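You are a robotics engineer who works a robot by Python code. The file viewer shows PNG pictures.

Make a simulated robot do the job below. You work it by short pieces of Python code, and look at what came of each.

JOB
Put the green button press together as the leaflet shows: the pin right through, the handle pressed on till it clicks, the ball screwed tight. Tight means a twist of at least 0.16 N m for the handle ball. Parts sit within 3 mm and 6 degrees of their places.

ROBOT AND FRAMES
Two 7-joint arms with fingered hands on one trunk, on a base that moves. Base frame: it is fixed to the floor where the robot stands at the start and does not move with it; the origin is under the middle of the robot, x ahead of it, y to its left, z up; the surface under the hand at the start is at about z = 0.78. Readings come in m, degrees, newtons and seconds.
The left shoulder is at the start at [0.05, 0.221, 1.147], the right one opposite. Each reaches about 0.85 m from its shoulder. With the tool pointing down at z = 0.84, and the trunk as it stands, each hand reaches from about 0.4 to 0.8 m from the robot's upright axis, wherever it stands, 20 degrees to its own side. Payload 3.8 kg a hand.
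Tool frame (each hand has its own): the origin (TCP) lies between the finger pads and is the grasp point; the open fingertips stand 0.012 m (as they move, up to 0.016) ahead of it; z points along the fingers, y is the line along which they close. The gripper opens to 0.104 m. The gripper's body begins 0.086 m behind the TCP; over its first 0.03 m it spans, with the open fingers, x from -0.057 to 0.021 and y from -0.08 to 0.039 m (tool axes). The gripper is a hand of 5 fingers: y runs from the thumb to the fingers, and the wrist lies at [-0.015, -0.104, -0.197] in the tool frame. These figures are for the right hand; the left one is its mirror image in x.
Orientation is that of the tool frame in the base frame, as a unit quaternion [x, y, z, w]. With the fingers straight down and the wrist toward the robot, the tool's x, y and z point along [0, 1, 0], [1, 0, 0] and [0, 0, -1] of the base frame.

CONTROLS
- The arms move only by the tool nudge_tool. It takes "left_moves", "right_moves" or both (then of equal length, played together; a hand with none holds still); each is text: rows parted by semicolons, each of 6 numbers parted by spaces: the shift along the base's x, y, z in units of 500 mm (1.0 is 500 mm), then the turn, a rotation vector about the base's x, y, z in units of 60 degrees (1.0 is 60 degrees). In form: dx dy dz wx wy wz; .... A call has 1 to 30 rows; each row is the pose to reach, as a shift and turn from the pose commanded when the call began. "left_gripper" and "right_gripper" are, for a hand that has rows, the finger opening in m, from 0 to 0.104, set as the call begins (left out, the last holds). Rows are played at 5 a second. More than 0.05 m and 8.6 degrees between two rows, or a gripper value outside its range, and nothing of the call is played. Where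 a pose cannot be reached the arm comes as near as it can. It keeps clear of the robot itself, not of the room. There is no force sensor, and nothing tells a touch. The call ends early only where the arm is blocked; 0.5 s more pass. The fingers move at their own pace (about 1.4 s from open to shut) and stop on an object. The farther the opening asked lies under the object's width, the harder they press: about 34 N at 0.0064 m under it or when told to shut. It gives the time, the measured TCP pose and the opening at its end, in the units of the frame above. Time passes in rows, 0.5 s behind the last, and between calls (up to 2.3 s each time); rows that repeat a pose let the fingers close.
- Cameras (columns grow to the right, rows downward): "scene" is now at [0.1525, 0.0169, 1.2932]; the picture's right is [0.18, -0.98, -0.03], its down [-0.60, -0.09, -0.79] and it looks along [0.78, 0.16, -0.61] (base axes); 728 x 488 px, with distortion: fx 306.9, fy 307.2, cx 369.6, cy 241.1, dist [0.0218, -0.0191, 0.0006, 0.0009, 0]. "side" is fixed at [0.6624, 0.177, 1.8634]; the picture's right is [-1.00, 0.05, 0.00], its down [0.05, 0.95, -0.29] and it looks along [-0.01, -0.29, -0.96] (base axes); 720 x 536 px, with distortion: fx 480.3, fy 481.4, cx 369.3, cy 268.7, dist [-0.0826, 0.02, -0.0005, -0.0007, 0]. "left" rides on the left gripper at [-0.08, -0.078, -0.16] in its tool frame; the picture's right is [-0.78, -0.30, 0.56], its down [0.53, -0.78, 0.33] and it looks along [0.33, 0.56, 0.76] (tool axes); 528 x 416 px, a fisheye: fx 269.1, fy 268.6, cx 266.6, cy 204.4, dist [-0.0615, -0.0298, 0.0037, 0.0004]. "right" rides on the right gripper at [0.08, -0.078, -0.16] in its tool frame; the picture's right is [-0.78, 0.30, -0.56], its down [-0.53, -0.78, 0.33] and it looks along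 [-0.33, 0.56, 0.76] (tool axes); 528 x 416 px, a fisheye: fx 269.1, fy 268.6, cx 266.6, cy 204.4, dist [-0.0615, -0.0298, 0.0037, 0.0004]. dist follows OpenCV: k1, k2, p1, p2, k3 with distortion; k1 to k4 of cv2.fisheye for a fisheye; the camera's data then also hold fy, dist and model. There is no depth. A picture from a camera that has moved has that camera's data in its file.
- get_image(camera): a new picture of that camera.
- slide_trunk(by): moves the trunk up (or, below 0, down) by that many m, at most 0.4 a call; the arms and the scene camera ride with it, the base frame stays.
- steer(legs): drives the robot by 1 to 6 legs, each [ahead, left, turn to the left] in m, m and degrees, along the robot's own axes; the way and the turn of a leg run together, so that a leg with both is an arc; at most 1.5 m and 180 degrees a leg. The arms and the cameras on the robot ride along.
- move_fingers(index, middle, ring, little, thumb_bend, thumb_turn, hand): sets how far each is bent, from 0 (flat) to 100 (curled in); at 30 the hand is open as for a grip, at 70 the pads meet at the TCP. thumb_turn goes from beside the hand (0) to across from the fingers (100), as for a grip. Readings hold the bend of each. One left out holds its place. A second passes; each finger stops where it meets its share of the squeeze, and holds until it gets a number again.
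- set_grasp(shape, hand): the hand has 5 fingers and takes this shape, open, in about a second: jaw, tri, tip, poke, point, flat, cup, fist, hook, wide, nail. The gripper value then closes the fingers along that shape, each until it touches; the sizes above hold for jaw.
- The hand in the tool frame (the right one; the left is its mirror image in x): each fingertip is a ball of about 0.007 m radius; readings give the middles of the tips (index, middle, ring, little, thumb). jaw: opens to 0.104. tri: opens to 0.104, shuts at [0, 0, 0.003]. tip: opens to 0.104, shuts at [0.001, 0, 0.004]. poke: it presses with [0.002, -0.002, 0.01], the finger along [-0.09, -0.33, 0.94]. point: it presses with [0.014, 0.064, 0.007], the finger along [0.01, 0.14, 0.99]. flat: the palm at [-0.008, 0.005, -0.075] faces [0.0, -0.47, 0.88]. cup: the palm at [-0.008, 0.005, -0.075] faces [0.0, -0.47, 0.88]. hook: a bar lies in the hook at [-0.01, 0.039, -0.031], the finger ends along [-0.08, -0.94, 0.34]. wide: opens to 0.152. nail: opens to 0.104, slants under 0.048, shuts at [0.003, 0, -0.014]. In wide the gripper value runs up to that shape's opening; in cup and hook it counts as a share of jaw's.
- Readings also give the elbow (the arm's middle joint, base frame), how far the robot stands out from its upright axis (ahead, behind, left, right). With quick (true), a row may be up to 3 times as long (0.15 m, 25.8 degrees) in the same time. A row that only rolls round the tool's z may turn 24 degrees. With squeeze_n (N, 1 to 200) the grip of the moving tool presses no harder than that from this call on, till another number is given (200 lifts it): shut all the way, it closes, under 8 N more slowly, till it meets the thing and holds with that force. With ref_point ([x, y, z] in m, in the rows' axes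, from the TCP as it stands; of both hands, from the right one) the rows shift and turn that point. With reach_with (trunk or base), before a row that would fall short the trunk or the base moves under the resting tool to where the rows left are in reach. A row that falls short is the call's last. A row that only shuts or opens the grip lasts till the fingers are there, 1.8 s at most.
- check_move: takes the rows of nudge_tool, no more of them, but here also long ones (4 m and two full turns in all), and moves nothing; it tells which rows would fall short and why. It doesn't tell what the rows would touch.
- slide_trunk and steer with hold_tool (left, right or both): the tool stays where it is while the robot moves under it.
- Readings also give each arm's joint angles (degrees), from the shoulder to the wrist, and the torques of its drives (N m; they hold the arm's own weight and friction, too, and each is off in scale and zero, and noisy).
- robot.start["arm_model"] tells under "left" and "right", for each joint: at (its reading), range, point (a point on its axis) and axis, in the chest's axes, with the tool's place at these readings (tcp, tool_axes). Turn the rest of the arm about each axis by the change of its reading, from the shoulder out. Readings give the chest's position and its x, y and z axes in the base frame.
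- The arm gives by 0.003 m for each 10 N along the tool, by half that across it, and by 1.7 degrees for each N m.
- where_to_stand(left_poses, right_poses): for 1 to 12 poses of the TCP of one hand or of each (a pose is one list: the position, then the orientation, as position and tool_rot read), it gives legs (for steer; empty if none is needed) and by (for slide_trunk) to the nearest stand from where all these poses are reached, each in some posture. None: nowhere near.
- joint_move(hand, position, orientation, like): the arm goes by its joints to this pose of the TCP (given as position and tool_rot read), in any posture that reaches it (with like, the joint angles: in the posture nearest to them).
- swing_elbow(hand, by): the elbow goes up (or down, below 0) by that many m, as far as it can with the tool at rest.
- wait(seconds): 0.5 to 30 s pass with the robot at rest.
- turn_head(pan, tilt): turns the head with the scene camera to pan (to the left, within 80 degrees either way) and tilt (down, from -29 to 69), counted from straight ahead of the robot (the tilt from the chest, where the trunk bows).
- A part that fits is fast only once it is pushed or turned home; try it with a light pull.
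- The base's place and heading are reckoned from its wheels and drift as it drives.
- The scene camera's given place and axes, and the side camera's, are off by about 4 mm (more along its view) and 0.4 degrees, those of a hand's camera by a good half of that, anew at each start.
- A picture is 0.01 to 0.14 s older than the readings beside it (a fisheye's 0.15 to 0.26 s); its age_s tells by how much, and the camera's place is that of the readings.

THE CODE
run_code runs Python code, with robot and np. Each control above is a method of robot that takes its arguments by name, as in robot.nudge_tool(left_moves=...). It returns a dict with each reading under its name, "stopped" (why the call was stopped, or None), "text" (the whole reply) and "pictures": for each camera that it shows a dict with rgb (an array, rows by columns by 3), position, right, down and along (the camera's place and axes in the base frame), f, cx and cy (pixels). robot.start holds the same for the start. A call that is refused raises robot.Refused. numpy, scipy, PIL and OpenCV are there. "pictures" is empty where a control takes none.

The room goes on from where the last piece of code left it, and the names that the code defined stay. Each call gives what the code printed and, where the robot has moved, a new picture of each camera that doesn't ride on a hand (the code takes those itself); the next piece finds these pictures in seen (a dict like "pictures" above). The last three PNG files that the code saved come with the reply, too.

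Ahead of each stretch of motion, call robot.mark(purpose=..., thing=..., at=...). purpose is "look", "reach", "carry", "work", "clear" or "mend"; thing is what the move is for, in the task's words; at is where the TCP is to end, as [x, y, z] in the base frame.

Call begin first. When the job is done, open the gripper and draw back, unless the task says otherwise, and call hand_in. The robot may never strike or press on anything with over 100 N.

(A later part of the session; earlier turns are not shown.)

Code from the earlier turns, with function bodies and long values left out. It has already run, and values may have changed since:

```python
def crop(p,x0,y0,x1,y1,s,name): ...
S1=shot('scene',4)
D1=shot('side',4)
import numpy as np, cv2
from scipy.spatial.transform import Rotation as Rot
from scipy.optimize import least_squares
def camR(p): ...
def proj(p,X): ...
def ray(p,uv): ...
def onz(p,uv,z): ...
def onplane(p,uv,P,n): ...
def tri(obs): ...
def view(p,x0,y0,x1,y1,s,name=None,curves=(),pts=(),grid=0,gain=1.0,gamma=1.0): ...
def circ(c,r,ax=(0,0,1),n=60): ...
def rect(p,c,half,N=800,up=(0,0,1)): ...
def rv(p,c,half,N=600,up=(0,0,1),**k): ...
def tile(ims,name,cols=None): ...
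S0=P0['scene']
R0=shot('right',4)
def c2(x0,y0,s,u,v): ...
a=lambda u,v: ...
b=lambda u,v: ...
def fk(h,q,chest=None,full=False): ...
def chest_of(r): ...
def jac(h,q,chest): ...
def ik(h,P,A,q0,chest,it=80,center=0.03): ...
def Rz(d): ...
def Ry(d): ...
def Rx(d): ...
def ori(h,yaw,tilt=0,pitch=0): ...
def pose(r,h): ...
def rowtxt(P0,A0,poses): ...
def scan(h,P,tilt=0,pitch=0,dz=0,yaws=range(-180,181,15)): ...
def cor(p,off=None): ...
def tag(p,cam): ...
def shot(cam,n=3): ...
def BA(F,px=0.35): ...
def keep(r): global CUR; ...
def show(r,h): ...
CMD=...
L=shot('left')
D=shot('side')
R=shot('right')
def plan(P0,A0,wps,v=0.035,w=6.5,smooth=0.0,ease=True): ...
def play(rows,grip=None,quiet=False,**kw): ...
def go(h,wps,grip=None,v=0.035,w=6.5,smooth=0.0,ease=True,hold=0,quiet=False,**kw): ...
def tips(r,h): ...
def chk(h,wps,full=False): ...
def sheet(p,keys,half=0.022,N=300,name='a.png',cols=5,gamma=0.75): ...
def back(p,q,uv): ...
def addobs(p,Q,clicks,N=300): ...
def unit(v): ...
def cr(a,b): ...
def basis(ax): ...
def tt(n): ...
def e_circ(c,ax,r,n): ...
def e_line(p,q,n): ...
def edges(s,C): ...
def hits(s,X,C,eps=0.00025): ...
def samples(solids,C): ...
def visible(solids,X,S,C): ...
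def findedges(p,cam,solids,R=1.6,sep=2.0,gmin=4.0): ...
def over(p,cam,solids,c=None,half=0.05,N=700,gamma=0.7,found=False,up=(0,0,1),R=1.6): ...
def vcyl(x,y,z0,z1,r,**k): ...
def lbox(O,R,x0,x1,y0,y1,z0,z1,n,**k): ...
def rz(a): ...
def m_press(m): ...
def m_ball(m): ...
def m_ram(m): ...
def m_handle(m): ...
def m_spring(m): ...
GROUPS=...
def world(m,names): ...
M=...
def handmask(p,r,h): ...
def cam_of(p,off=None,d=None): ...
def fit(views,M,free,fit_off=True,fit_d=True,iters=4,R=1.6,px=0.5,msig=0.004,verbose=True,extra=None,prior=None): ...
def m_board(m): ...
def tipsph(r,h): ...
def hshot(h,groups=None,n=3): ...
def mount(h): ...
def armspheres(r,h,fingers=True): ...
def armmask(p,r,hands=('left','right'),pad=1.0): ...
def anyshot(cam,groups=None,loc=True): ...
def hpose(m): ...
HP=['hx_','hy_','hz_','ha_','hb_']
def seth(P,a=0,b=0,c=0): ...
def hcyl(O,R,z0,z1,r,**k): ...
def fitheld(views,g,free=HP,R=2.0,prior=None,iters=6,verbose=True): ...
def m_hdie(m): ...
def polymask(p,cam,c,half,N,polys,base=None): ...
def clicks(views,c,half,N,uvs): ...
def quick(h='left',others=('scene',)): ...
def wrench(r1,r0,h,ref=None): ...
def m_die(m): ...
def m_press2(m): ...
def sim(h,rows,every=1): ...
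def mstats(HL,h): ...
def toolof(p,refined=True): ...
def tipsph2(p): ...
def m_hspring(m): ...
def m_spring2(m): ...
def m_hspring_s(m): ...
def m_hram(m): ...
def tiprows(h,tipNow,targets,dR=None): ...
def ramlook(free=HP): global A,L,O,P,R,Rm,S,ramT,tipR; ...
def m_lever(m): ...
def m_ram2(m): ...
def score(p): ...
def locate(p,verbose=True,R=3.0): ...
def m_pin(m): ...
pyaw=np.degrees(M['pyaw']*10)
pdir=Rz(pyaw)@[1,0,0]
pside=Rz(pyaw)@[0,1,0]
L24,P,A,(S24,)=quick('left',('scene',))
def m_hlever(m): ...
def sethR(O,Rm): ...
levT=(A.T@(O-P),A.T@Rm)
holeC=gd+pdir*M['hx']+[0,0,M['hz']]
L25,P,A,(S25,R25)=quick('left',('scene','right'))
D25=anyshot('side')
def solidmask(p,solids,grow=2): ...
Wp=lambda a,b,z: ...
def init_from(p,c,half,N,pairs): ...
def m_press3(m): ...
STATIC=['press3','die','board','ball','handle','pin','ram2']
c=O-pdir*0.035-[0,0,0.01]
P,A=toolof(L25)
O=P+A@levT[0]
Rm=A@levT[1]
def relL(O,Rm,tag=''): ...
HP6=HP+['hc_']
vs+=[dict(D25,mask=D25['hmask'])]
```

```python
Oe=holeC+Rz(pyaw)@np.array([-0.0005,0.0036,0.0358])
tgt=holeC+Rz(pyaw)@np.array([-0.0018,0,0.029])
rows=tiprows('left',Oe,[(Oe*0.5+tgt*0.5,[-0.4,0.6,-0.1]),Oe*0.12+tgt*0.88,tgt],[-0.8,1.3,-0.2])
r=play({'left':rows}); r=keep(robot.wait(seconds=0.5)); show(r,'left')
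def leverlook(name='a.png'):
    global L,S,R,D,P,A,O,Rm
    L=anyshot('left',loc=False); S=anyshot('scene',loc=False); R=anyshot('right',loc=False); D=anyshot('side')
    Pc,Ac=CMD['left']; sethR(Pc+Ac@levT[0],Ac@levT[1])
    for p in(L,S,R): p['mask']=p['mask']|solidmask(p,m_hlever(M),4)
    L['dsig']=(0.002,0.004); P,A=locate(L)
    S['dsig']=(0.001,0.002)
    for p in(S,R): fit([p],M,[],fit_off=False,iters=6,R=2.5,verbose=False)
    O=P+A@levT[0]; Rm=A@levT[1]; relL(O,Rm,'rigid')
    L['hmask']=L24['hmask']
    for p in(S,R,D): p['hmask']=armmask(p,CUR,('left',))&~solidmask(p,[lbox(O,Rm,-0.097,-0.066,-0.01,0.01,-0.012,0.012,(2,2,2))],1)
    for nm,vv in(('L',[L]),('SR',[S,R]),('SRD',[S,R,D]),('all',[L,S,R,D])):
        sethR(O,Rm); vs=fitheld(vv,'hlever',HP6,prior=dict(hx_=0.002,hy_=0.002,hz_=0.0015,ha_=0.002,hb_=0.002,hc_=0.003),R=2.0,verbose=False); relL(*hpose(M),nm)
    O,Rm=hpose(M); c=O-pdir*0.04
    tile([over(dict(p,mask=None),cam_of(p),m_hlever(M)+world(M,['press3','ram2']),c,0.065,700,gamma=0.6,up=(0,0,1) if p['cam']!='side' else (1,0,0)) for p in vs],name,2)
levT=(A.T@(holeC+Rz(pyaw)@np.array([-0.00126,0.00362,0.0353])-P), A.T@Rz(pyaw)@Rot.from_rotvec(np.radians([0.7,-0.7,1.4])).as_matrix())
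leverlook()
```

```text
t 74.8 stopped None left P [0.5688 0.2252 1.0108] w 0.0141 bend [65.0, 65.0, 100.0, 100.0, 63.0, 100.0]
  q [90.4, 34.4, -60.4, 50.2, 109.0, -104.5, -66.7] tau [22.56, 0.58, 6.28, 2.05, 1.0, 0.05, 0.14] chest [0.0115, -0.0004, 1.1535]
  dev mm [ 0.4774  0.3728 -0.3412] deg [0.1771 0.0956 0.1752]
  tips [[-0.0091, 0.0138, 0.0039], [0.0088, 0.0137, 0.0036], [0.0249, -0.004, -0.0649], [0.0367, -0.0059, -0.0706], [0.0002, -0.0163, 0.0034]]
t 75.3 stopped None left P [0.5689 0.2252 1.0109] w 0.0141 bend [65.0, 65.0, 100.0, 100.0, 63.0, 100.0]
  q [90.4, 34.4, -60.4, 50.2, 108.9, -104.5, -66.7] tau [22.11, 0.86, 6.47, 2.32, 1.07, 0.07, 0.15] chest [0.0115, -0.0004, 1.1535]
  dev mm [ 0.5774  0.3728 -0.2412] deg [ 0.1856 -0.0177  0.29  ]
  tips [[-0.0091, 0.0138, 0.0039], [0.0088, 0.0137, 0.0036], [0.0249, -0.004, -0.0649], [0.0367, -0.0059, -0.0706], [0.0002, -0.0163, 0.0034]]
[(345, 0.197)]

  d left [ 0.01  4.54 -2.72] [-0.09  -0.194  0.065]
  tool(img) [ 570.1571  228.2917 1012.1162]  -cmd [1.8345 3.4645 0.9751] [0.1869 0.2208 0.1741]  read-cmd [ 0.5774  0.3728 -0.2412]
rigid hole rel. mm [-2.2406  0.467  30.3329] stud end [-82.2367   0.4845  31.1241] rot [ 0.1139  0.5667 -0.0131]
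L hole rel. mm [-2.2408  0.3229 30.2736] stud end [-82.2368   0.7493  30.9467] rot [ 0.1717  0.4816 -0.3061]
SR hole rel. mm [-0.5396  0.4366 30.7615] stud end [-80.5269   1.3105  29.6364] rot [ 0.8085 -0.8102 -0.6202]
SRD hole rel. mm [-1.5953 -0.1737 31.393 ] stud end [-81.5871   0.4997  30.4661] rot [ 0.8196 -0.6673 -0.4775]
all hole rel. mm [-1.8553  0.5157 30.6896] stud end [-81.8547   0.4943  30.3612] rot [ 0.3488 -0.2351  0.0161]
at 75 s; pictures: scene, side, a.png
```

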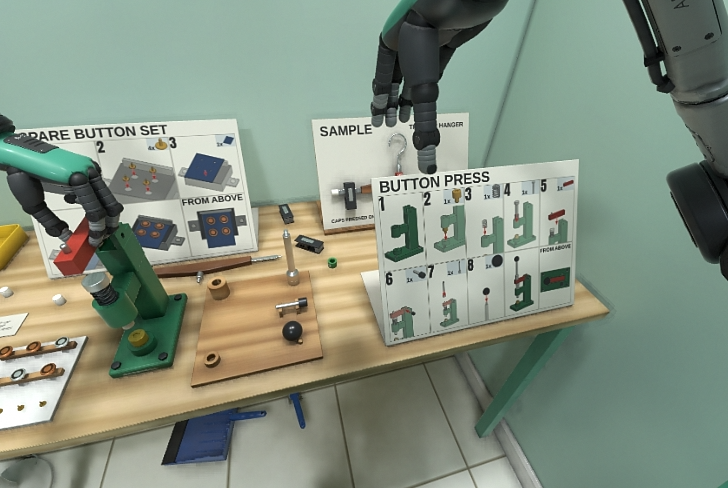

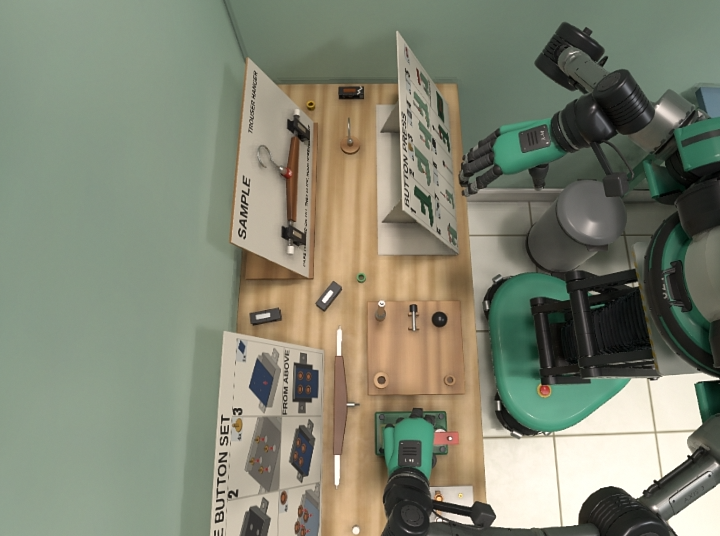

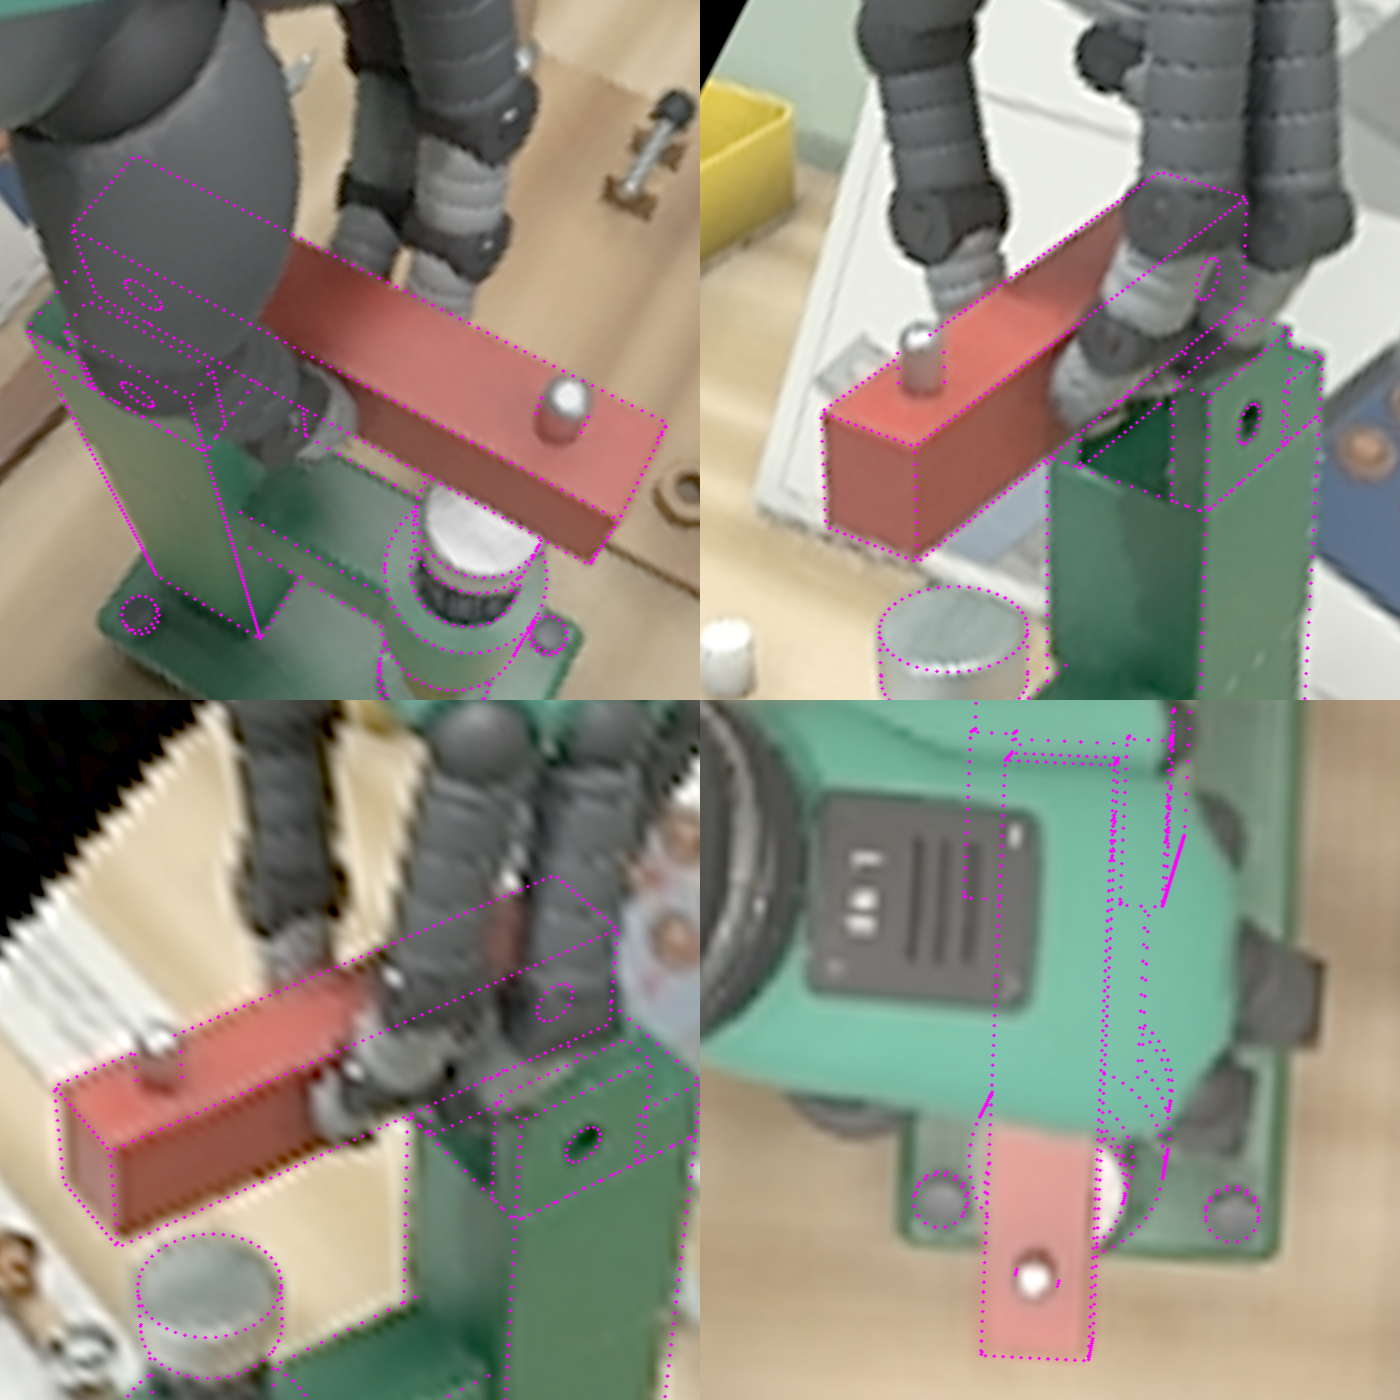

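```python
r26=dict(CUR); P0_,A0_=CMD['left']; d=-pside*0.0003
r=play({'left':[(P0_+d+[0,0,-z],A0_) for z in(0.002,0.0045,0.007,0.009)]}); w=wrench(CUR,r26,'left')
def force(r1,r0,h):
    q=r1[h+'_joint angles']; P,A,J=jac(h,q,chest_of(r1)); dt=np.array(r1[h+'_joint torques'])-np.array(r0[h+'_joint torques'])
    sg=np.array([0.4,0.4,0.4,0.3,0.08,0.1,0.05]); return np.linalg.lstsq(J[:3].T/sg[:,None],-dt/sg,rcond=None)[0]
f=force(CUR,r26,'left')
if f[2]<2.0:
    P0_,A0_=CMD['left']
    r=play({'left':[(P0_+[0,0,-z],A0_) for z in(0.004,0.010,0.015,0.018,0.0195)]}); wrench(CUR,r26,'left')
leverlook()
```

```text
t 76.4 stopped None left P [0.5683 0.2226 1.0026] w 0.0141 bend [65.0, 65.0, 100.0, 100.0, 63.0, 100.0]
  q [89.1, 34.8, -60.3, 51.1, 108.7, -103.6, -66.9] tau [21.94, 1.41, 6.63, 2.59, 1.07, 0.13, 0.12] chest [0.0115, -0.0004, 1.1535]
  dev mm [-0.0099 -1.9275  0.4588] deg [ 0.1856 -0.0177  0.29  ]
  tips [[-0.0091, 0.0138, 0.0039], [0.0088, 0.0137, 0.0036], [0.0249, -0.004, -0.0649], [0.0367, -0.0059, -0.0706], [0.0002, -0.0163, 0.0034]]
wrench on hand [ 5.5447  0.0403  0.7664  0.0927  1.0697 -0.5959]  res [-0.0336 -0.0157  0.0812  0.     -0.0025 -0.0019  0.0002] 
 force only [-0.2236 -0.1043 -0.0922] res [-0.2504  0.4949  0.1198  0.3028  0.0211  0.0255 -0.0229]
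t 77.7 stopped None left P [0.5683 0.2233 0.9825] w 0.0141 bend [65.0, 65.0, 100.0, 100.0, 63.0, 100.0]
  q [87.2, 35.0, -60.2, 51.5, 108.1, -102.3, -68.1] tau [21.67, 1.55, 6.68, 2.6, 1.1, 0.12, 0.17] chest [0.0115, -0.0004, 1.1535]
  dev mm [-0.0099 -1.2275 -0.1412] deg [ 0.1856 -0.0177  0.29  ]
  tips [[-0.0091, 0.0138, 0.0039], [0.0088, 0.0137, 0.0036], [0.0249, -0.004, -0.0649], [0.0367, -0.0059, -0.0706], [0.0002, -0.0163, 0.0034]]
wrench on hand [ 7.1318  0.0816  0.9765  0.1374  1.3079 -0.7915]  res [-0.0742 -0.0348  0.1782  0.     -0.0054 -0.0042  0.0004] 
 force only [ 0.0601 -0.0044  0.0275] res [-0.4159  0.6875  0.224   0.2789  0.0302  0.0623  0.0185]
[(365, 0.184)]

  d left [-0.55  3.96 -3.54] [-0.025 -0.147  0.093]
  tool(img) [570.05   227.6985 983.8855]  -cmd [1.7401 3.171  1.2444] [0.1375 0.2517 0.1792]  read-cmd [-0.0099 -1.2275 -0.1412]
rigid hole rel. mm [-2.3261 -0.1333  2.0833] stud end [-82.3218  -0.1224   2.9145] rot [ 0.0633  0.5953 -0.0082]
L hole rel. mm [-2.0493 -0.4454  1.4911] stud end [-82.0473  -0.175    2.0019] rot [ 0.1159  0.3656 -0.194 ]
SR hole rel. mm [-1.5757 -0.0192  2.1798] stud end [-81.5687   0.1817   1.1464] rot [ 0.3478 -0.7406 -0.1416]
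SRD hole rel. mm [-1.9976 -0.2775  2.4784] stud end [-81.9917  -0.1325   1.5122] rot [ 0.4539 -0.6924 -0.1011]
all hole rel. mm [-2.0575 -0.1319  2.228 ] stud end [-82.0553  -0.297    1.662 ] rot [ 0.1972 -0.4052  0.1189]
at 78 s; pictures: scene, side, a.png
```

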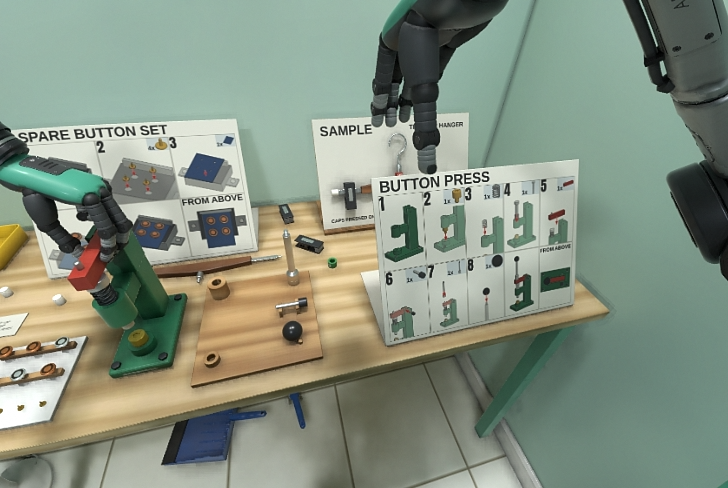

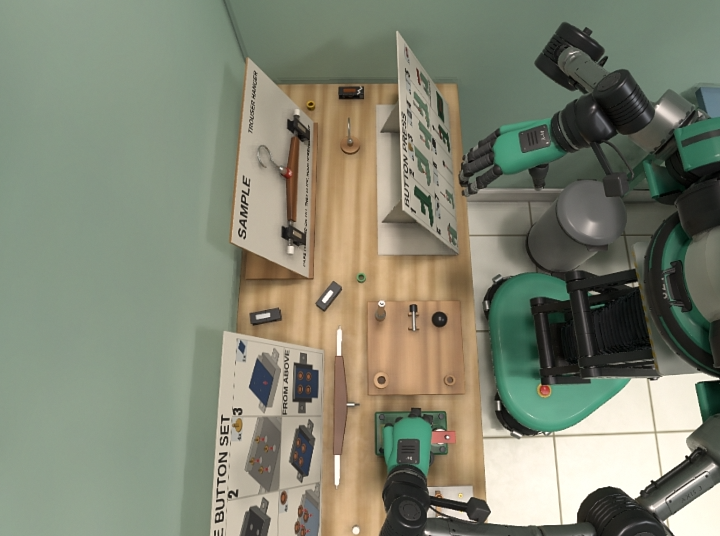

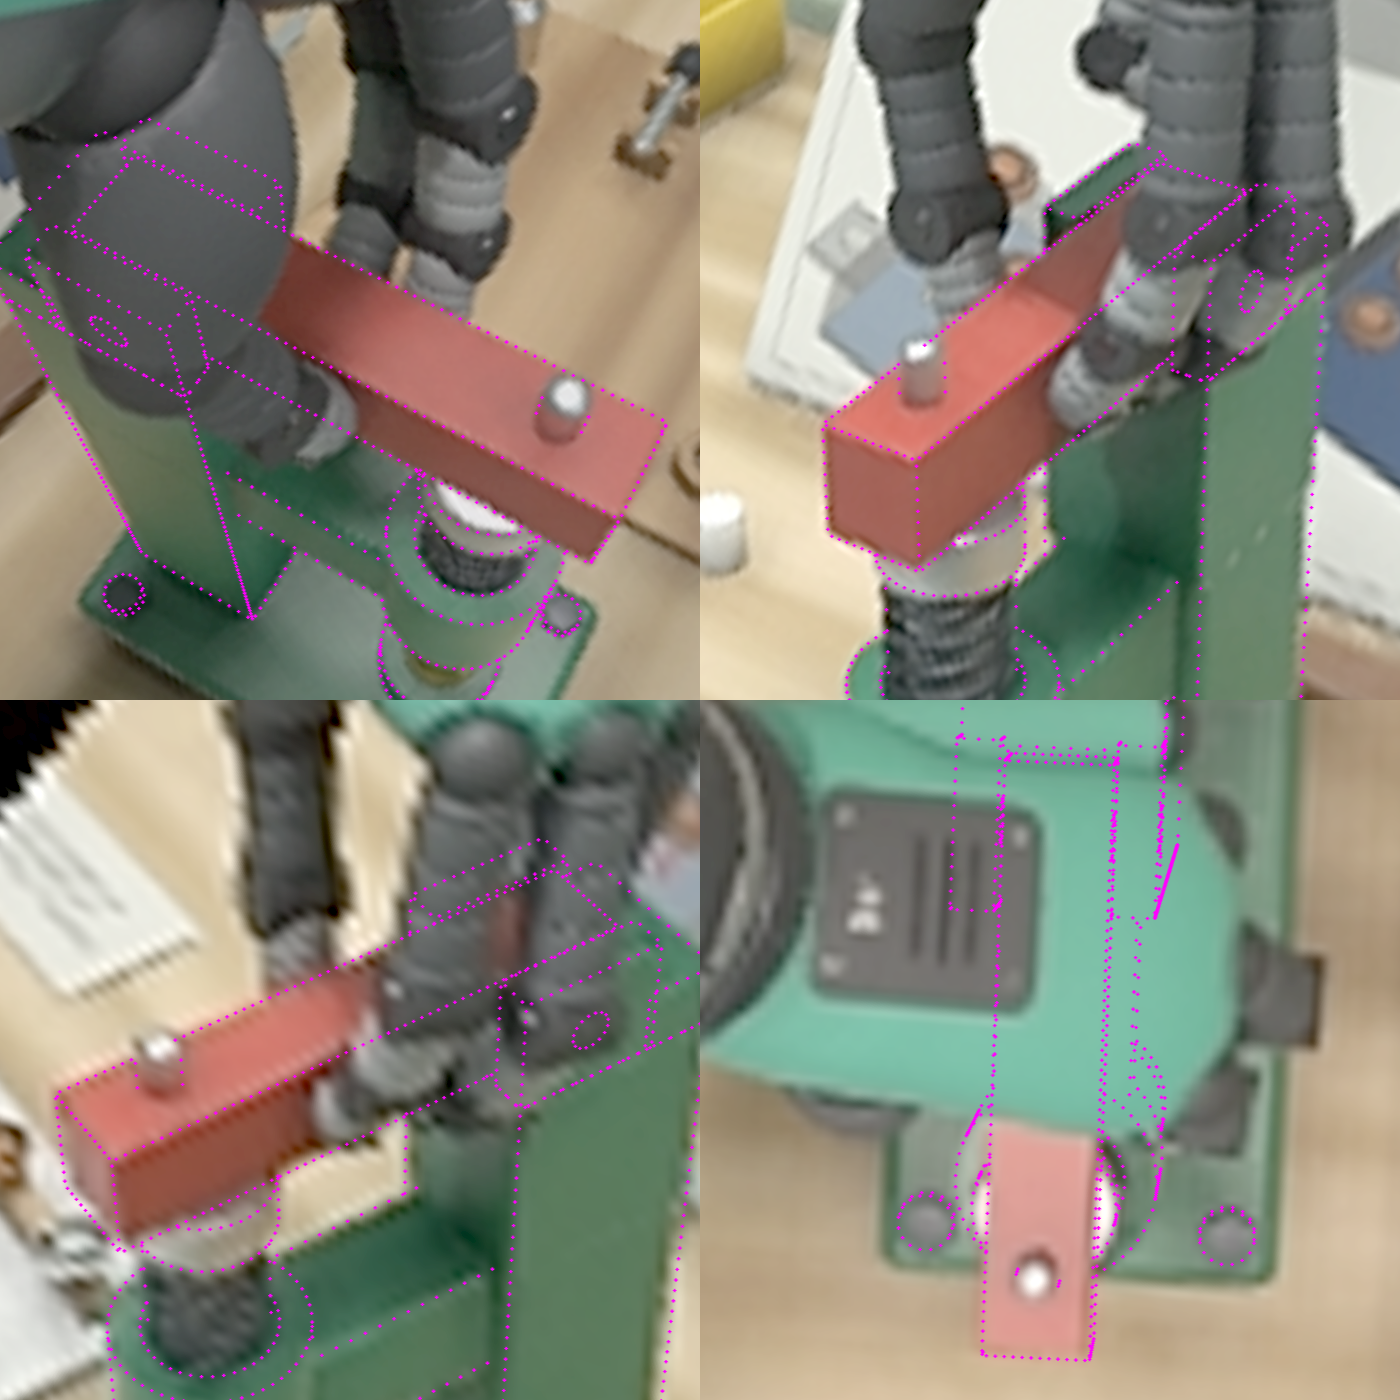

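```python
r27=dict(CUR); P0_,A0_=CMD['left']
r=play({'left':[(P0_+pdir*a+[0,0,-z],A0_) for a,z in((0.0015,0.0005),(0.0022,0.0012),(0.0022,0.003))]}); print(force(CUR,r27,'left'))
leverlook()
```

```text
t 78.7 stopped None left P [0.5697 0.2245 0.9817] w 0.0141 bend [65.0, 65.0, 100.0, 100.0, 63.0, 100.0]
  q [87.3, 34.4, -60.3, 50.2, 107.8, -102.4, -68.8] tau [20.15, 0.8, 5.92, 1.83, 0.62, 0.54, 0.04] chest [0.011, -0.0005, 1.1536]
  dev mm [-0.8079  0.0659  2.0588] deg [ 0.1746 -0.0184  0.176 ]
  tips [[-0.0091, 0.0138, 0.0039], [0.0088, 0.0137, 0.0036], [0.0249, -0.004, -0.0649], [0.0367, -0.0059, -0.0706], [-0.001, -0.0164, 0.0032]]
[-1.8778  0.4007  3.7936]
[(351, 0.195)]

  d left [ 0.47  5.8  -3.15] [-0.001 -0.204  0.13 ]
  tool(img) [571.7157 228.0668 981.6582]  -cmd [1.2078 3.6327 2.0171] [0.1635 0.1954 0.1814]  read-cmd [-0.8079  0.0659  2.0588]
rigid hole rel. mm [-0.6702  0.3107 -0.1056] stud end [-80.6667   0.3183   0.6486] rot [ 0.0916  0.5402 -0.0059]
L hole rel. mm [-0.5616  0.2617 -0.1288] stud end [-80.5593   0.4079   0.4564] rot [-0.2411  0.4193 -0.1038]
SR hole rel. mm [0.0528 0.4094 0.4117] stud end [-79.9414   0.8429  -0.4447] rot [ 0.1495 -0.6137 -0.3097]
SRD hole rel. mm [-0.374   0.1155  0.7378] stud end [-80.3692   0.4872  -0.0633] rot [ 0.1665 -0.5742 -0.2653]
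all hole rel. mm [-0.528   0.455   0.3358] stud end [-80.5275   0.2791   0.1103] rot [-0.1457 -0.1616  0.1258]
at 79 s; pictures: scene, side, a.png
```

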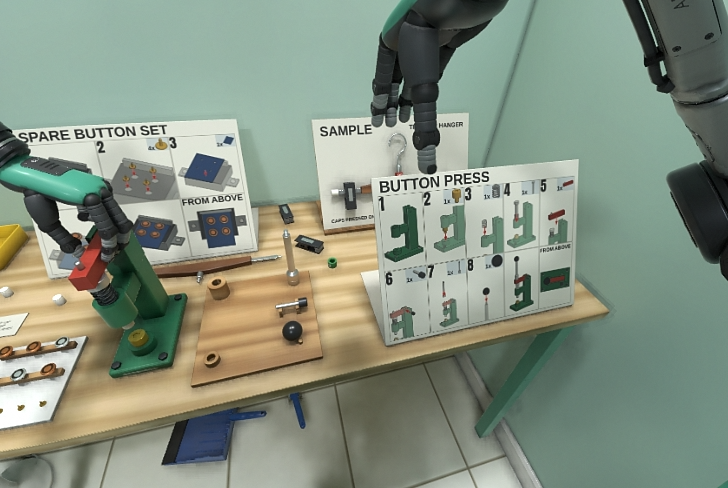

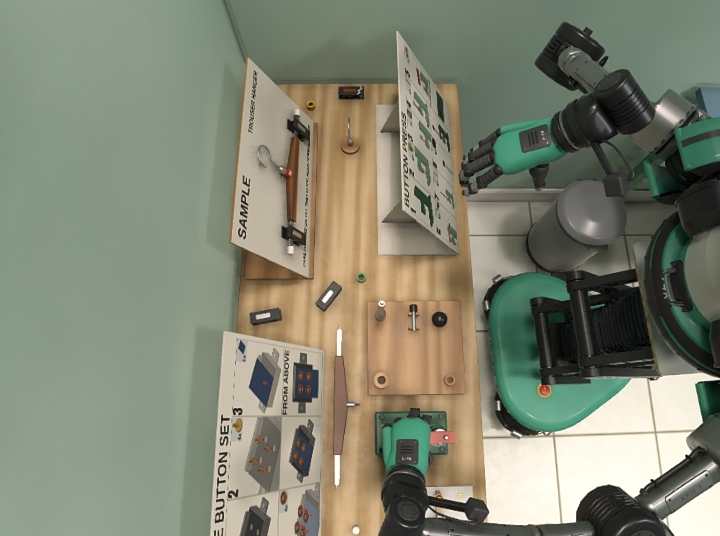

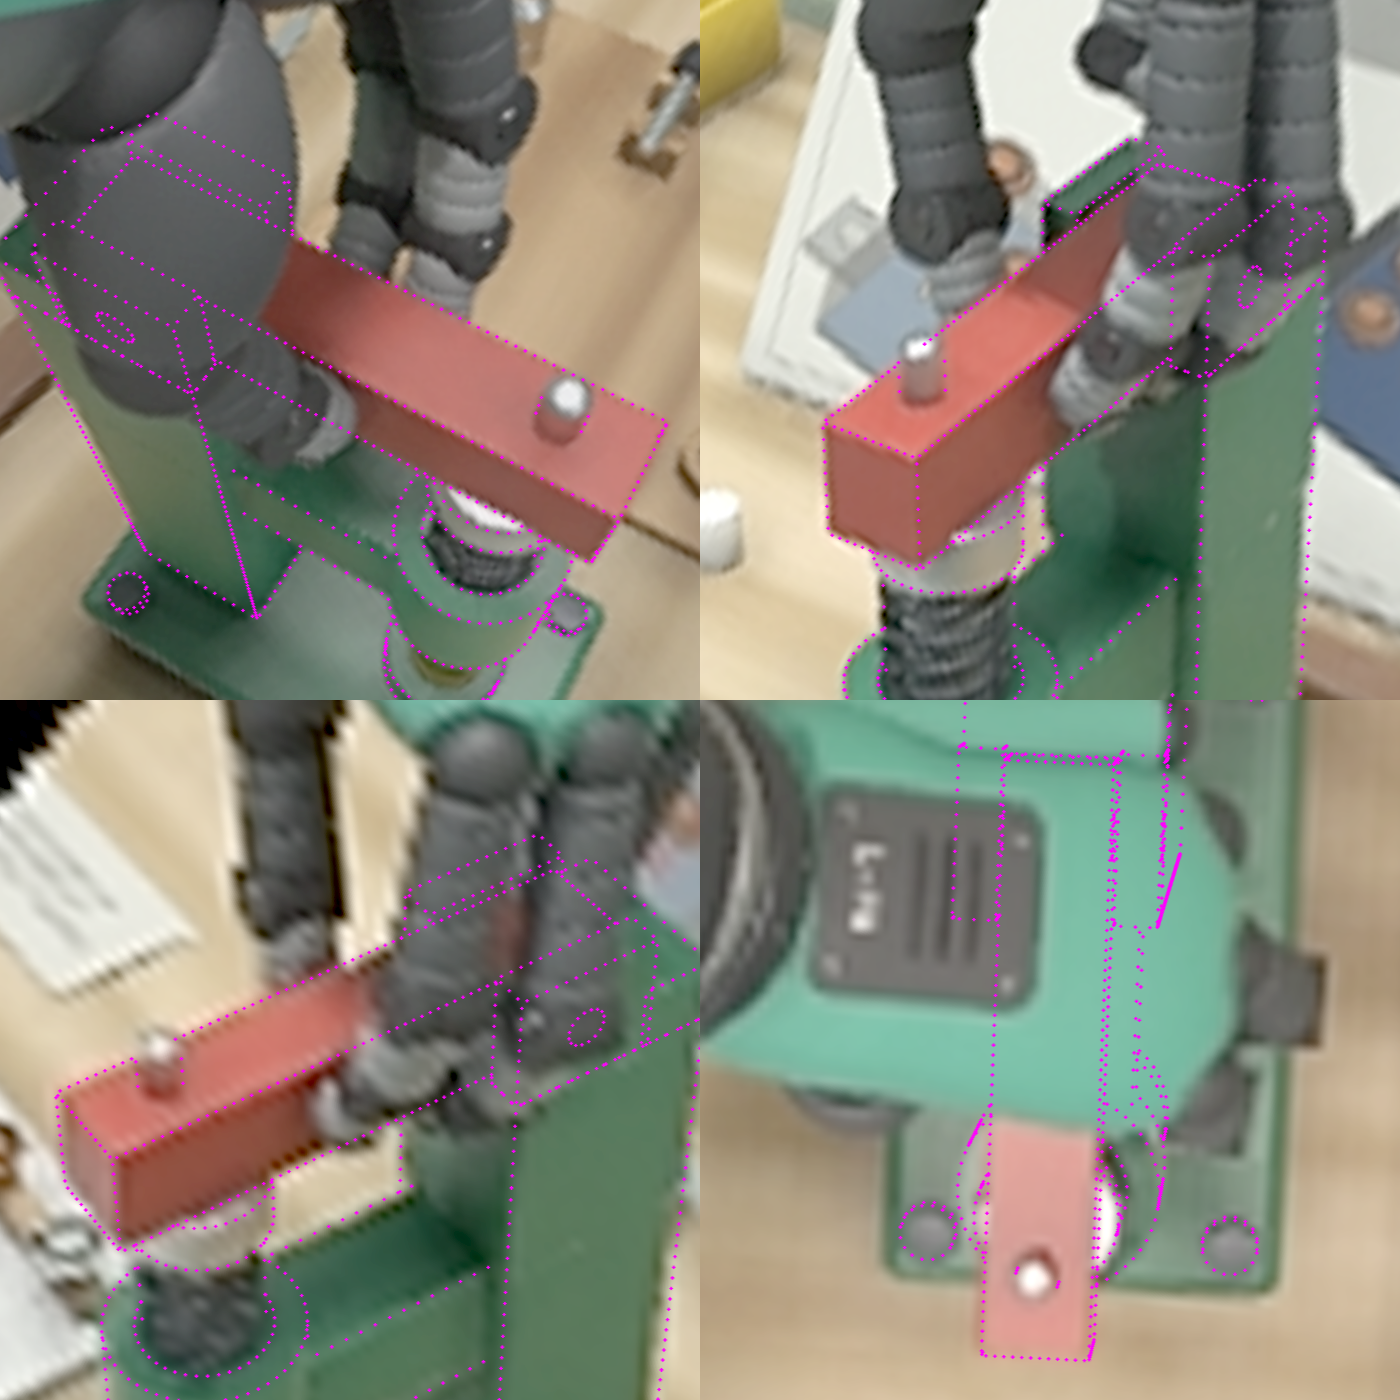

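```python
cS1,cD1,cS0,cR0=[cam_of(p) for p in(S1,D1,S0,R0)]
for nm,o in dict(topL=[(cS1,(372,177)),(cD1,(402.5,209.5)),(cS0,(560,211))],botL=[(cS1,(386.5,345)),(cD1,(458,254)),(cS0,(526.5,400))],backL=[(cS1,(361,272)),(cD1,(379,254)),(cS0,(511,308))],topR=[(cS1,(579,158)),(cD1,(396.5,31))]).items(): print(nm,*tri(o))
qyaw=np.degrees(M['qyaw']*10); qdir=Rz(qyaw)@[0,1,0]
headC=np.array([M['qx'],M['qy'],M['qz']])-qdir*M['qh']*0.55; print('head',headC,qyaw)
face=holeC-pside*M['cw']
for tl in(0,10,20,30):
    Ap=ori('right',qyaw,tl); Ap2=ori('right',pyaw,tl); gP=np.array([0,0.002,0.005])
    Pp=headC-Ap@gP; Pin=face-pside*(M['qh']*0.55)-Ap2@gP
    wps=[(np.array([0.5,-0.06,1.08]),ori('right',0,tl/2)),(Pp+[0,0,0.06],Ap),(Pp,Ap),(Pp+[0,0,0.05],Ap),(np.array([0.57,0.06,0.97]),Ap2),(Pin-pside*0.06,Ap2),(Pin,Ap2)]
    print('tilt',tl,end=' '); chk('right',wps)
    if tl==20: sim('right',plan(*CMD['right'],wps,v=0.03),3)
```

```text
topL [ 0.584  -0.1813  1.0394] [[-1.1862  0.4556]
 [-0.0017 -0.9523]
 [ 0.323   0.0124]]
botL [ 0.4315 -0.1748  0.778 ] [[-0.3313  0.0737]
 [-0.047  -0.34  ]
 [ 0.055   0.0528]]
backL [ 0.6205 -0.1823  0.7799] [[-0.1375 -0.0905]
 [-0.0106 -0.2047]
 [-0.0789  0.1389]]
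topR [ 0.5652 -0.6024  1.0393] [[-0.932   0.3774]
 [ 0.61   -1.1296]]
head [ 0.5523 -0.0434  0.8031] -3.3386320317735674
tilt 0 every row is in reach
tilt 10 every row is in reach
tilt 20 every row is in reach
[ 0.4368 -0.1488  1.1626] [  96.   47.  -47.  121. -107.  112. -118.] 0.0 [ 0.266 -0.42   1.16 ]
[ 0.4778 -0.0912  1.109 ] [  92.   42.  -55.  118. -114.  101. -113.] 0.0 [ 0.283 -0.401  1.14 ]
[ 0.5093 -0.0572  1.0405] [  86.   41.  -62.  116. -122.   89. -109.] 0.0 [ 0.285 -0.394  1.111]
[ 0.5297 -0.0511  0.9544] [  77.   43.  -68.  114. -131.   76. -105.] 0.0 [ 0.271 -0.401  1.075]
[ 0.55   -0.045   0.8683] [  69.   42.  -73.  107. -140.   62. -102.] 0.0 [ 0.261 -0.396  1.042]
[ 0.5502 -0.0449  0.836 ] [  67.   41.  -76.  105. -143.   59. -100.] 0.0 [ 0.258 -0.394  1.033]
[0.5588 0.0004 0.9063] [  75.   34.  -74.  104. -137.   68. -100.] 0.0 [ 0.291 -0.362  1.057]
[0.5704 0.0607 0.97  ] [  84.   23.  -73.   96. -133.   74. -100.] 0.0 [ 0.324 -0.309  1.088]
[0.6074 0.1402 0.9789] [  89.    6.  -76.   74. -132.   70. -102.] 0.0 [ 0.341 -0.221  1.109]
[0.6097 0.1949 0.9789] [  92.   -5.  -78.   61. -131.   67. -102.] 0.0 [ 0.337 -0.165  1.122]
tilt 30 every row is in reach
at 79 s; pictures: scene, side
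```

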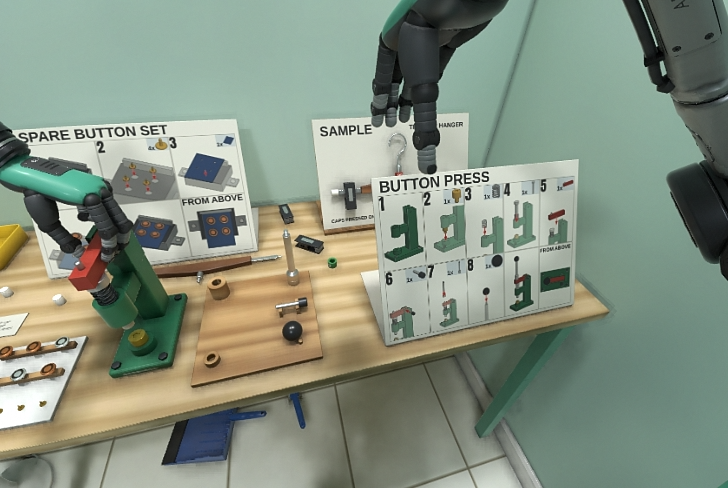

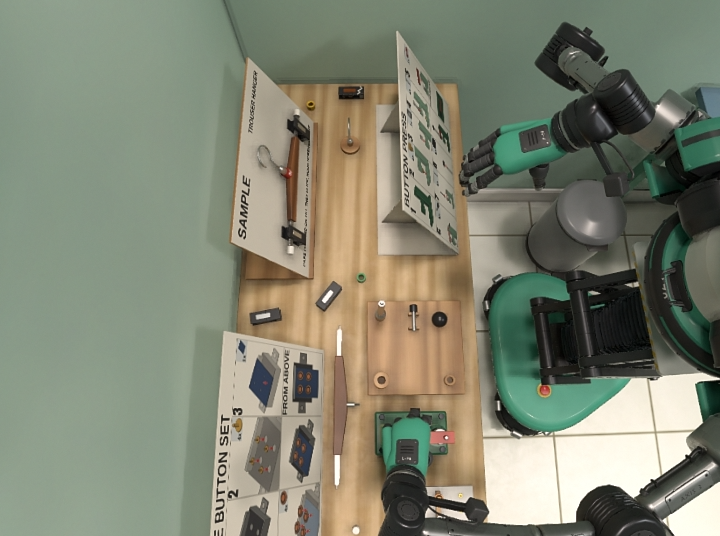

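```python
P0_,A0_=CMD['left']
robot.mark(purpose="work", thing="lever", at=[float(x) for x in P0_])
r=play({'left':[(P0_+pdir*0.0007+[0,0,0.0008],A0_)]}); print(force(CUR,r27,'left'))
waitP=np.array([0.445,0.283,0.925]); waitA=ori('left',0,0)
robot.mark(purpose="clear", thing="lever", at=[float(x) for x in waitP])
r=play({'left':[CMD['left']]},{'left':0.036},quiet=True); print(r['left_gripper_width'])
P0_,A0_=CMD['left']
TP=10; Ap=ori('right',qyaw,TP); Ap2=ori('right',pyaw,TP); gP=np.array([0,0.002,0.005])
headC=np.array([M['qx'],M['qy'],M['qz']])-qdir*0.0105; Pp=headC-Ap@gP
wl=[(P0_+[0,0,0.045],A0_),(np.array([0.48,0.275,1.03]),ori('left',-45,5)),(waitP+[0,0,0.04],ori('left',-8,1)),(waitP,waitA)]
wr=[(np.array([0.49,-0.07,1.06]),ori('right',0,5)),(Pp+[-0.005,0,0.08],Ap),(Pp+[0,0,0.035],Ap)]
chk('left',wl); chk('right',wr)
r=keep(robot.set_grasp(shape='tip',hand='right'))
rl=plan(P0_,A0_,[(P0_+[0,0,0.004],A0_),(P0_+[0,0,0.016],A0_)],v=0.012,ease=False)[-2:]; rl+=plan(*rl[-1],wl,v=0.025,w=6.5,smooth=0.6)
rr=plan(*CMD['right'],wr,v=0.0205,smooth=0.8); print(len(rl),len(rr))
robot.mark(purpose="reach", thing="pin", at=[float(x) for x in Pp])
r=play({'left':rl,'right':rr},{'right':0.036})
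```

```text
t 79.1 stopped None left P [0.5699 0.2244 0.9818] w 0.0141 bend [65.0, 65.0, 100.0, 100.0, 63.0, 100.0]
  q [87.4, 34.1, -60.3, 49.7, 107.8, -102.5, -68.9] tau [21.67, 0.8, 5.84, 1.96, 0.65, 0.9, 0.01] chest [0.0091, 0.0005, 1.1536]
  dev mm [-1.3073 -0.0044  1.3588] deg [0.1771 0.0956 0.1752]
  tips [[-0.0091, 0.0138, 0.0039], [0.0088, 0.0137, 0.0036], [0.0249, -0.004, -0.0649], [0.0367, -0.0059, -0.0706], [-0.001, -0.0164, 0.0032]]
[-3.7591  0.2841  2.2535]
0.0339
every row is in reach
every row is in reach
20 21
t 86.3 stopped None left P [0.4443 0.2839 0.9253] w 0.0339 bend [56.0, 56.0, 95.0, 96.0, 56.0, 100.0]
  q [69.2, 88.0, -65.2, 133.9, 57.4, -63.2, 53.6] tau [8.78, 3.63, 6.94, 0.42, -0.43, 0.57, 0.07] chest [0.0123, 0.001, 1.15]
  dev mm [-0.7  0.9  0.3] deg [-0.1621  0.      0.1621]
  tips [[-0.0087, 0.0252, 0.0053], [0.0088, 0.025, 0.0048], [0.0244, -0.0066, -0.0552], [0.036, -0.0096, -0.0622], [0.0005, -0.0263, 0.003]]
t 86.3 stopped None right P [ 0.5497 -0.0449  0.845 ] w 0.036 bend [56.0, 93.0, 95.0, 96.0, 56.0, 100.0]
  q [75.4, 37.0, -81.4, 104.0, -141.9, 69.3, -101.3] tau [9.29, 1.02, 10.76, 3.36, -0.56, -0.17, 0.07] chest [0.0123, 0.001, 1.15]
  dev mm [-0.473   0.5854  1.9498] deg [-0.2492  0.2759  0.2696]
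  tips [[0.0004, 0.0252, 0.0032], [-0.0097, -0.0041, -0.0467], [-0.024, -0.0072, -0.0553], [-0.0363, -0.0076, -0.0619], [0.0007, -0.0258, 0.0033]]
at 86 s; pictures: scene, side
```

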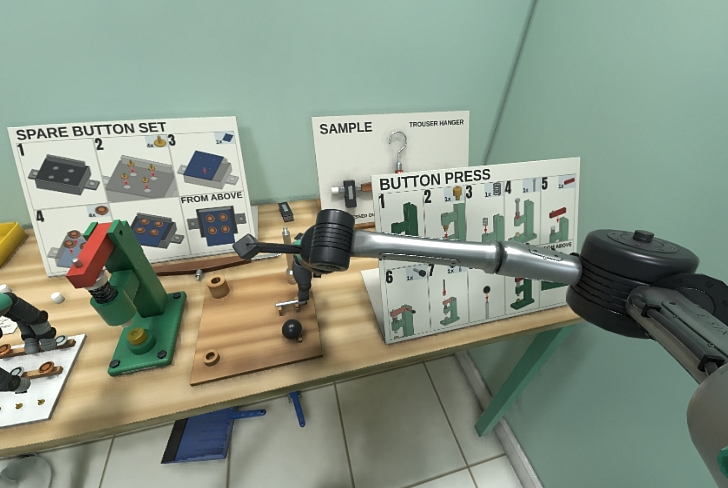

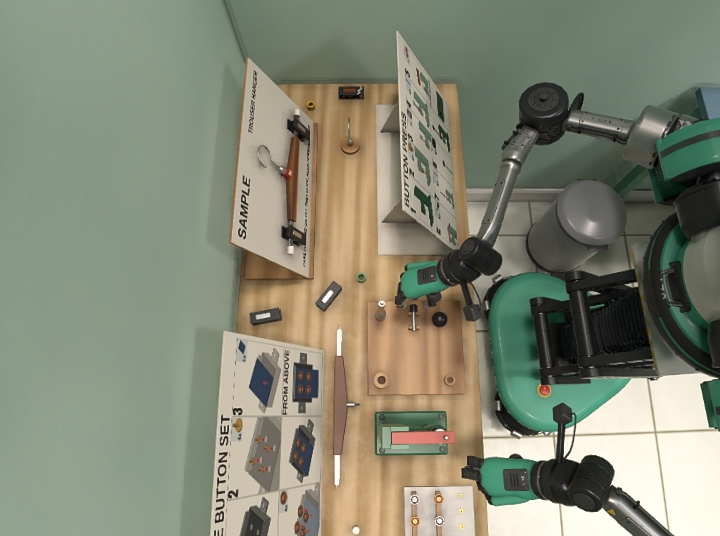

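```python
def m_lever2(m):
    mm={k:m[k] for k in('ll','lhx','lz','lz0','lhz','lsx','lw')}; mm.update(hx_=m['vx'],hy_=m['vy'],hz_=m['vz'],ha_=m['va'],hb_=m['vb'],hc_=m['vc']); return m_hlever(mm)[:2]
GROUPS['lever2']=m_lever2; M.update(vx=holeC[0],vy=holeC[1],vz=holeC[2],va=0,vb=0,vc=M['pyaw'])
STATIC=['press3','die','board','ball','handle','pin','ram2','lever2']
L28=anyshot('left',loc=False); R28=anyshot('right',loc=False); S28=anyshot('scene'); D28=anyshot('side')
L28['dsig']=(0.002,0.004); locate(L28); R28['dsig']=(0.002,0.003); PR,AR=locate(R28)
fit([L28,S28,D28],M,['vx','vy','vz','va','vb','vc'],fit_off=False,iters=4,prior=dict(va=0.001,vb=0.001,vc=0.002))
print('lever hole rel',Rz(pyaw).T@(np.array([M['vx'],M['vy'],M['vz']])-holeC)*1000)
view(L28,0,0,528,416,2.2,'a.png'); view(R28,0,0,528,416,2.2,'b.png')
W=world(M,STATIC)
tile([over(L28,cam_of(L28),W,holeC-pdir*0.03,0.06,600,gamma=0.6),over(dict(R28,mask=None),cam_of(R28),W+tipsph2(R28),headC+[0,0.01,0.01],0.06,600,gamma=0.6),over(D28,cam_of(D28),W,holeC-pdir*0.03,0.07,600,gamma=0.9,up=(1,0,0))],'c.png')
```

```text
[(880, 0.211)]

  d scene [-0.06 -0.88  0.66] [ 0.105 -0.001  0.063]
[(711, 0.258)]

  d left [-0.34  1.07 -0.2 ] [ 0.12  -0.079 -0.001]
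  tool(img) [444.1896 283.0804 925.0297]  -cmd [-0.8104  0.0804  0.0297] [-0.1004  0.0931  0.2768]  read-cmd [-0.7  0.9  0.3]
[(458, 0.226)]

  d right [-2.37  0.08  1.57] [0.261 0.082 0.03 ]
  tool(img) [549.9275 -42.1865 839.8059]  -cmd [-0.2455  3.299  -3.2443] [-0.329   0.4799  0.1136]  read-cmd [-0.473   0.5854  1.9498]
[(686, 0.189), (858, 0.169), (411, 0.303)]
vx=613.22(0.29) vy=224.81(0.18) vz=974.54(0.23) va=-0.24(0.47) vb=-0.40(0.23) vc=-4.39(0.22)
  d left [-1.08  1.48 -0.06] [ 0.051 -0.205  0.013]
  d scene [-0.25 -1.02 -0.3 ] [ 0.097 -0.053  0.072]
  d side [-0. -0. -0.] [-0.  0. -0.]
lever hole rel [0.2074 0.5015 0.3403]
at 86 s; pictures: a.png, b.png, c.png
```

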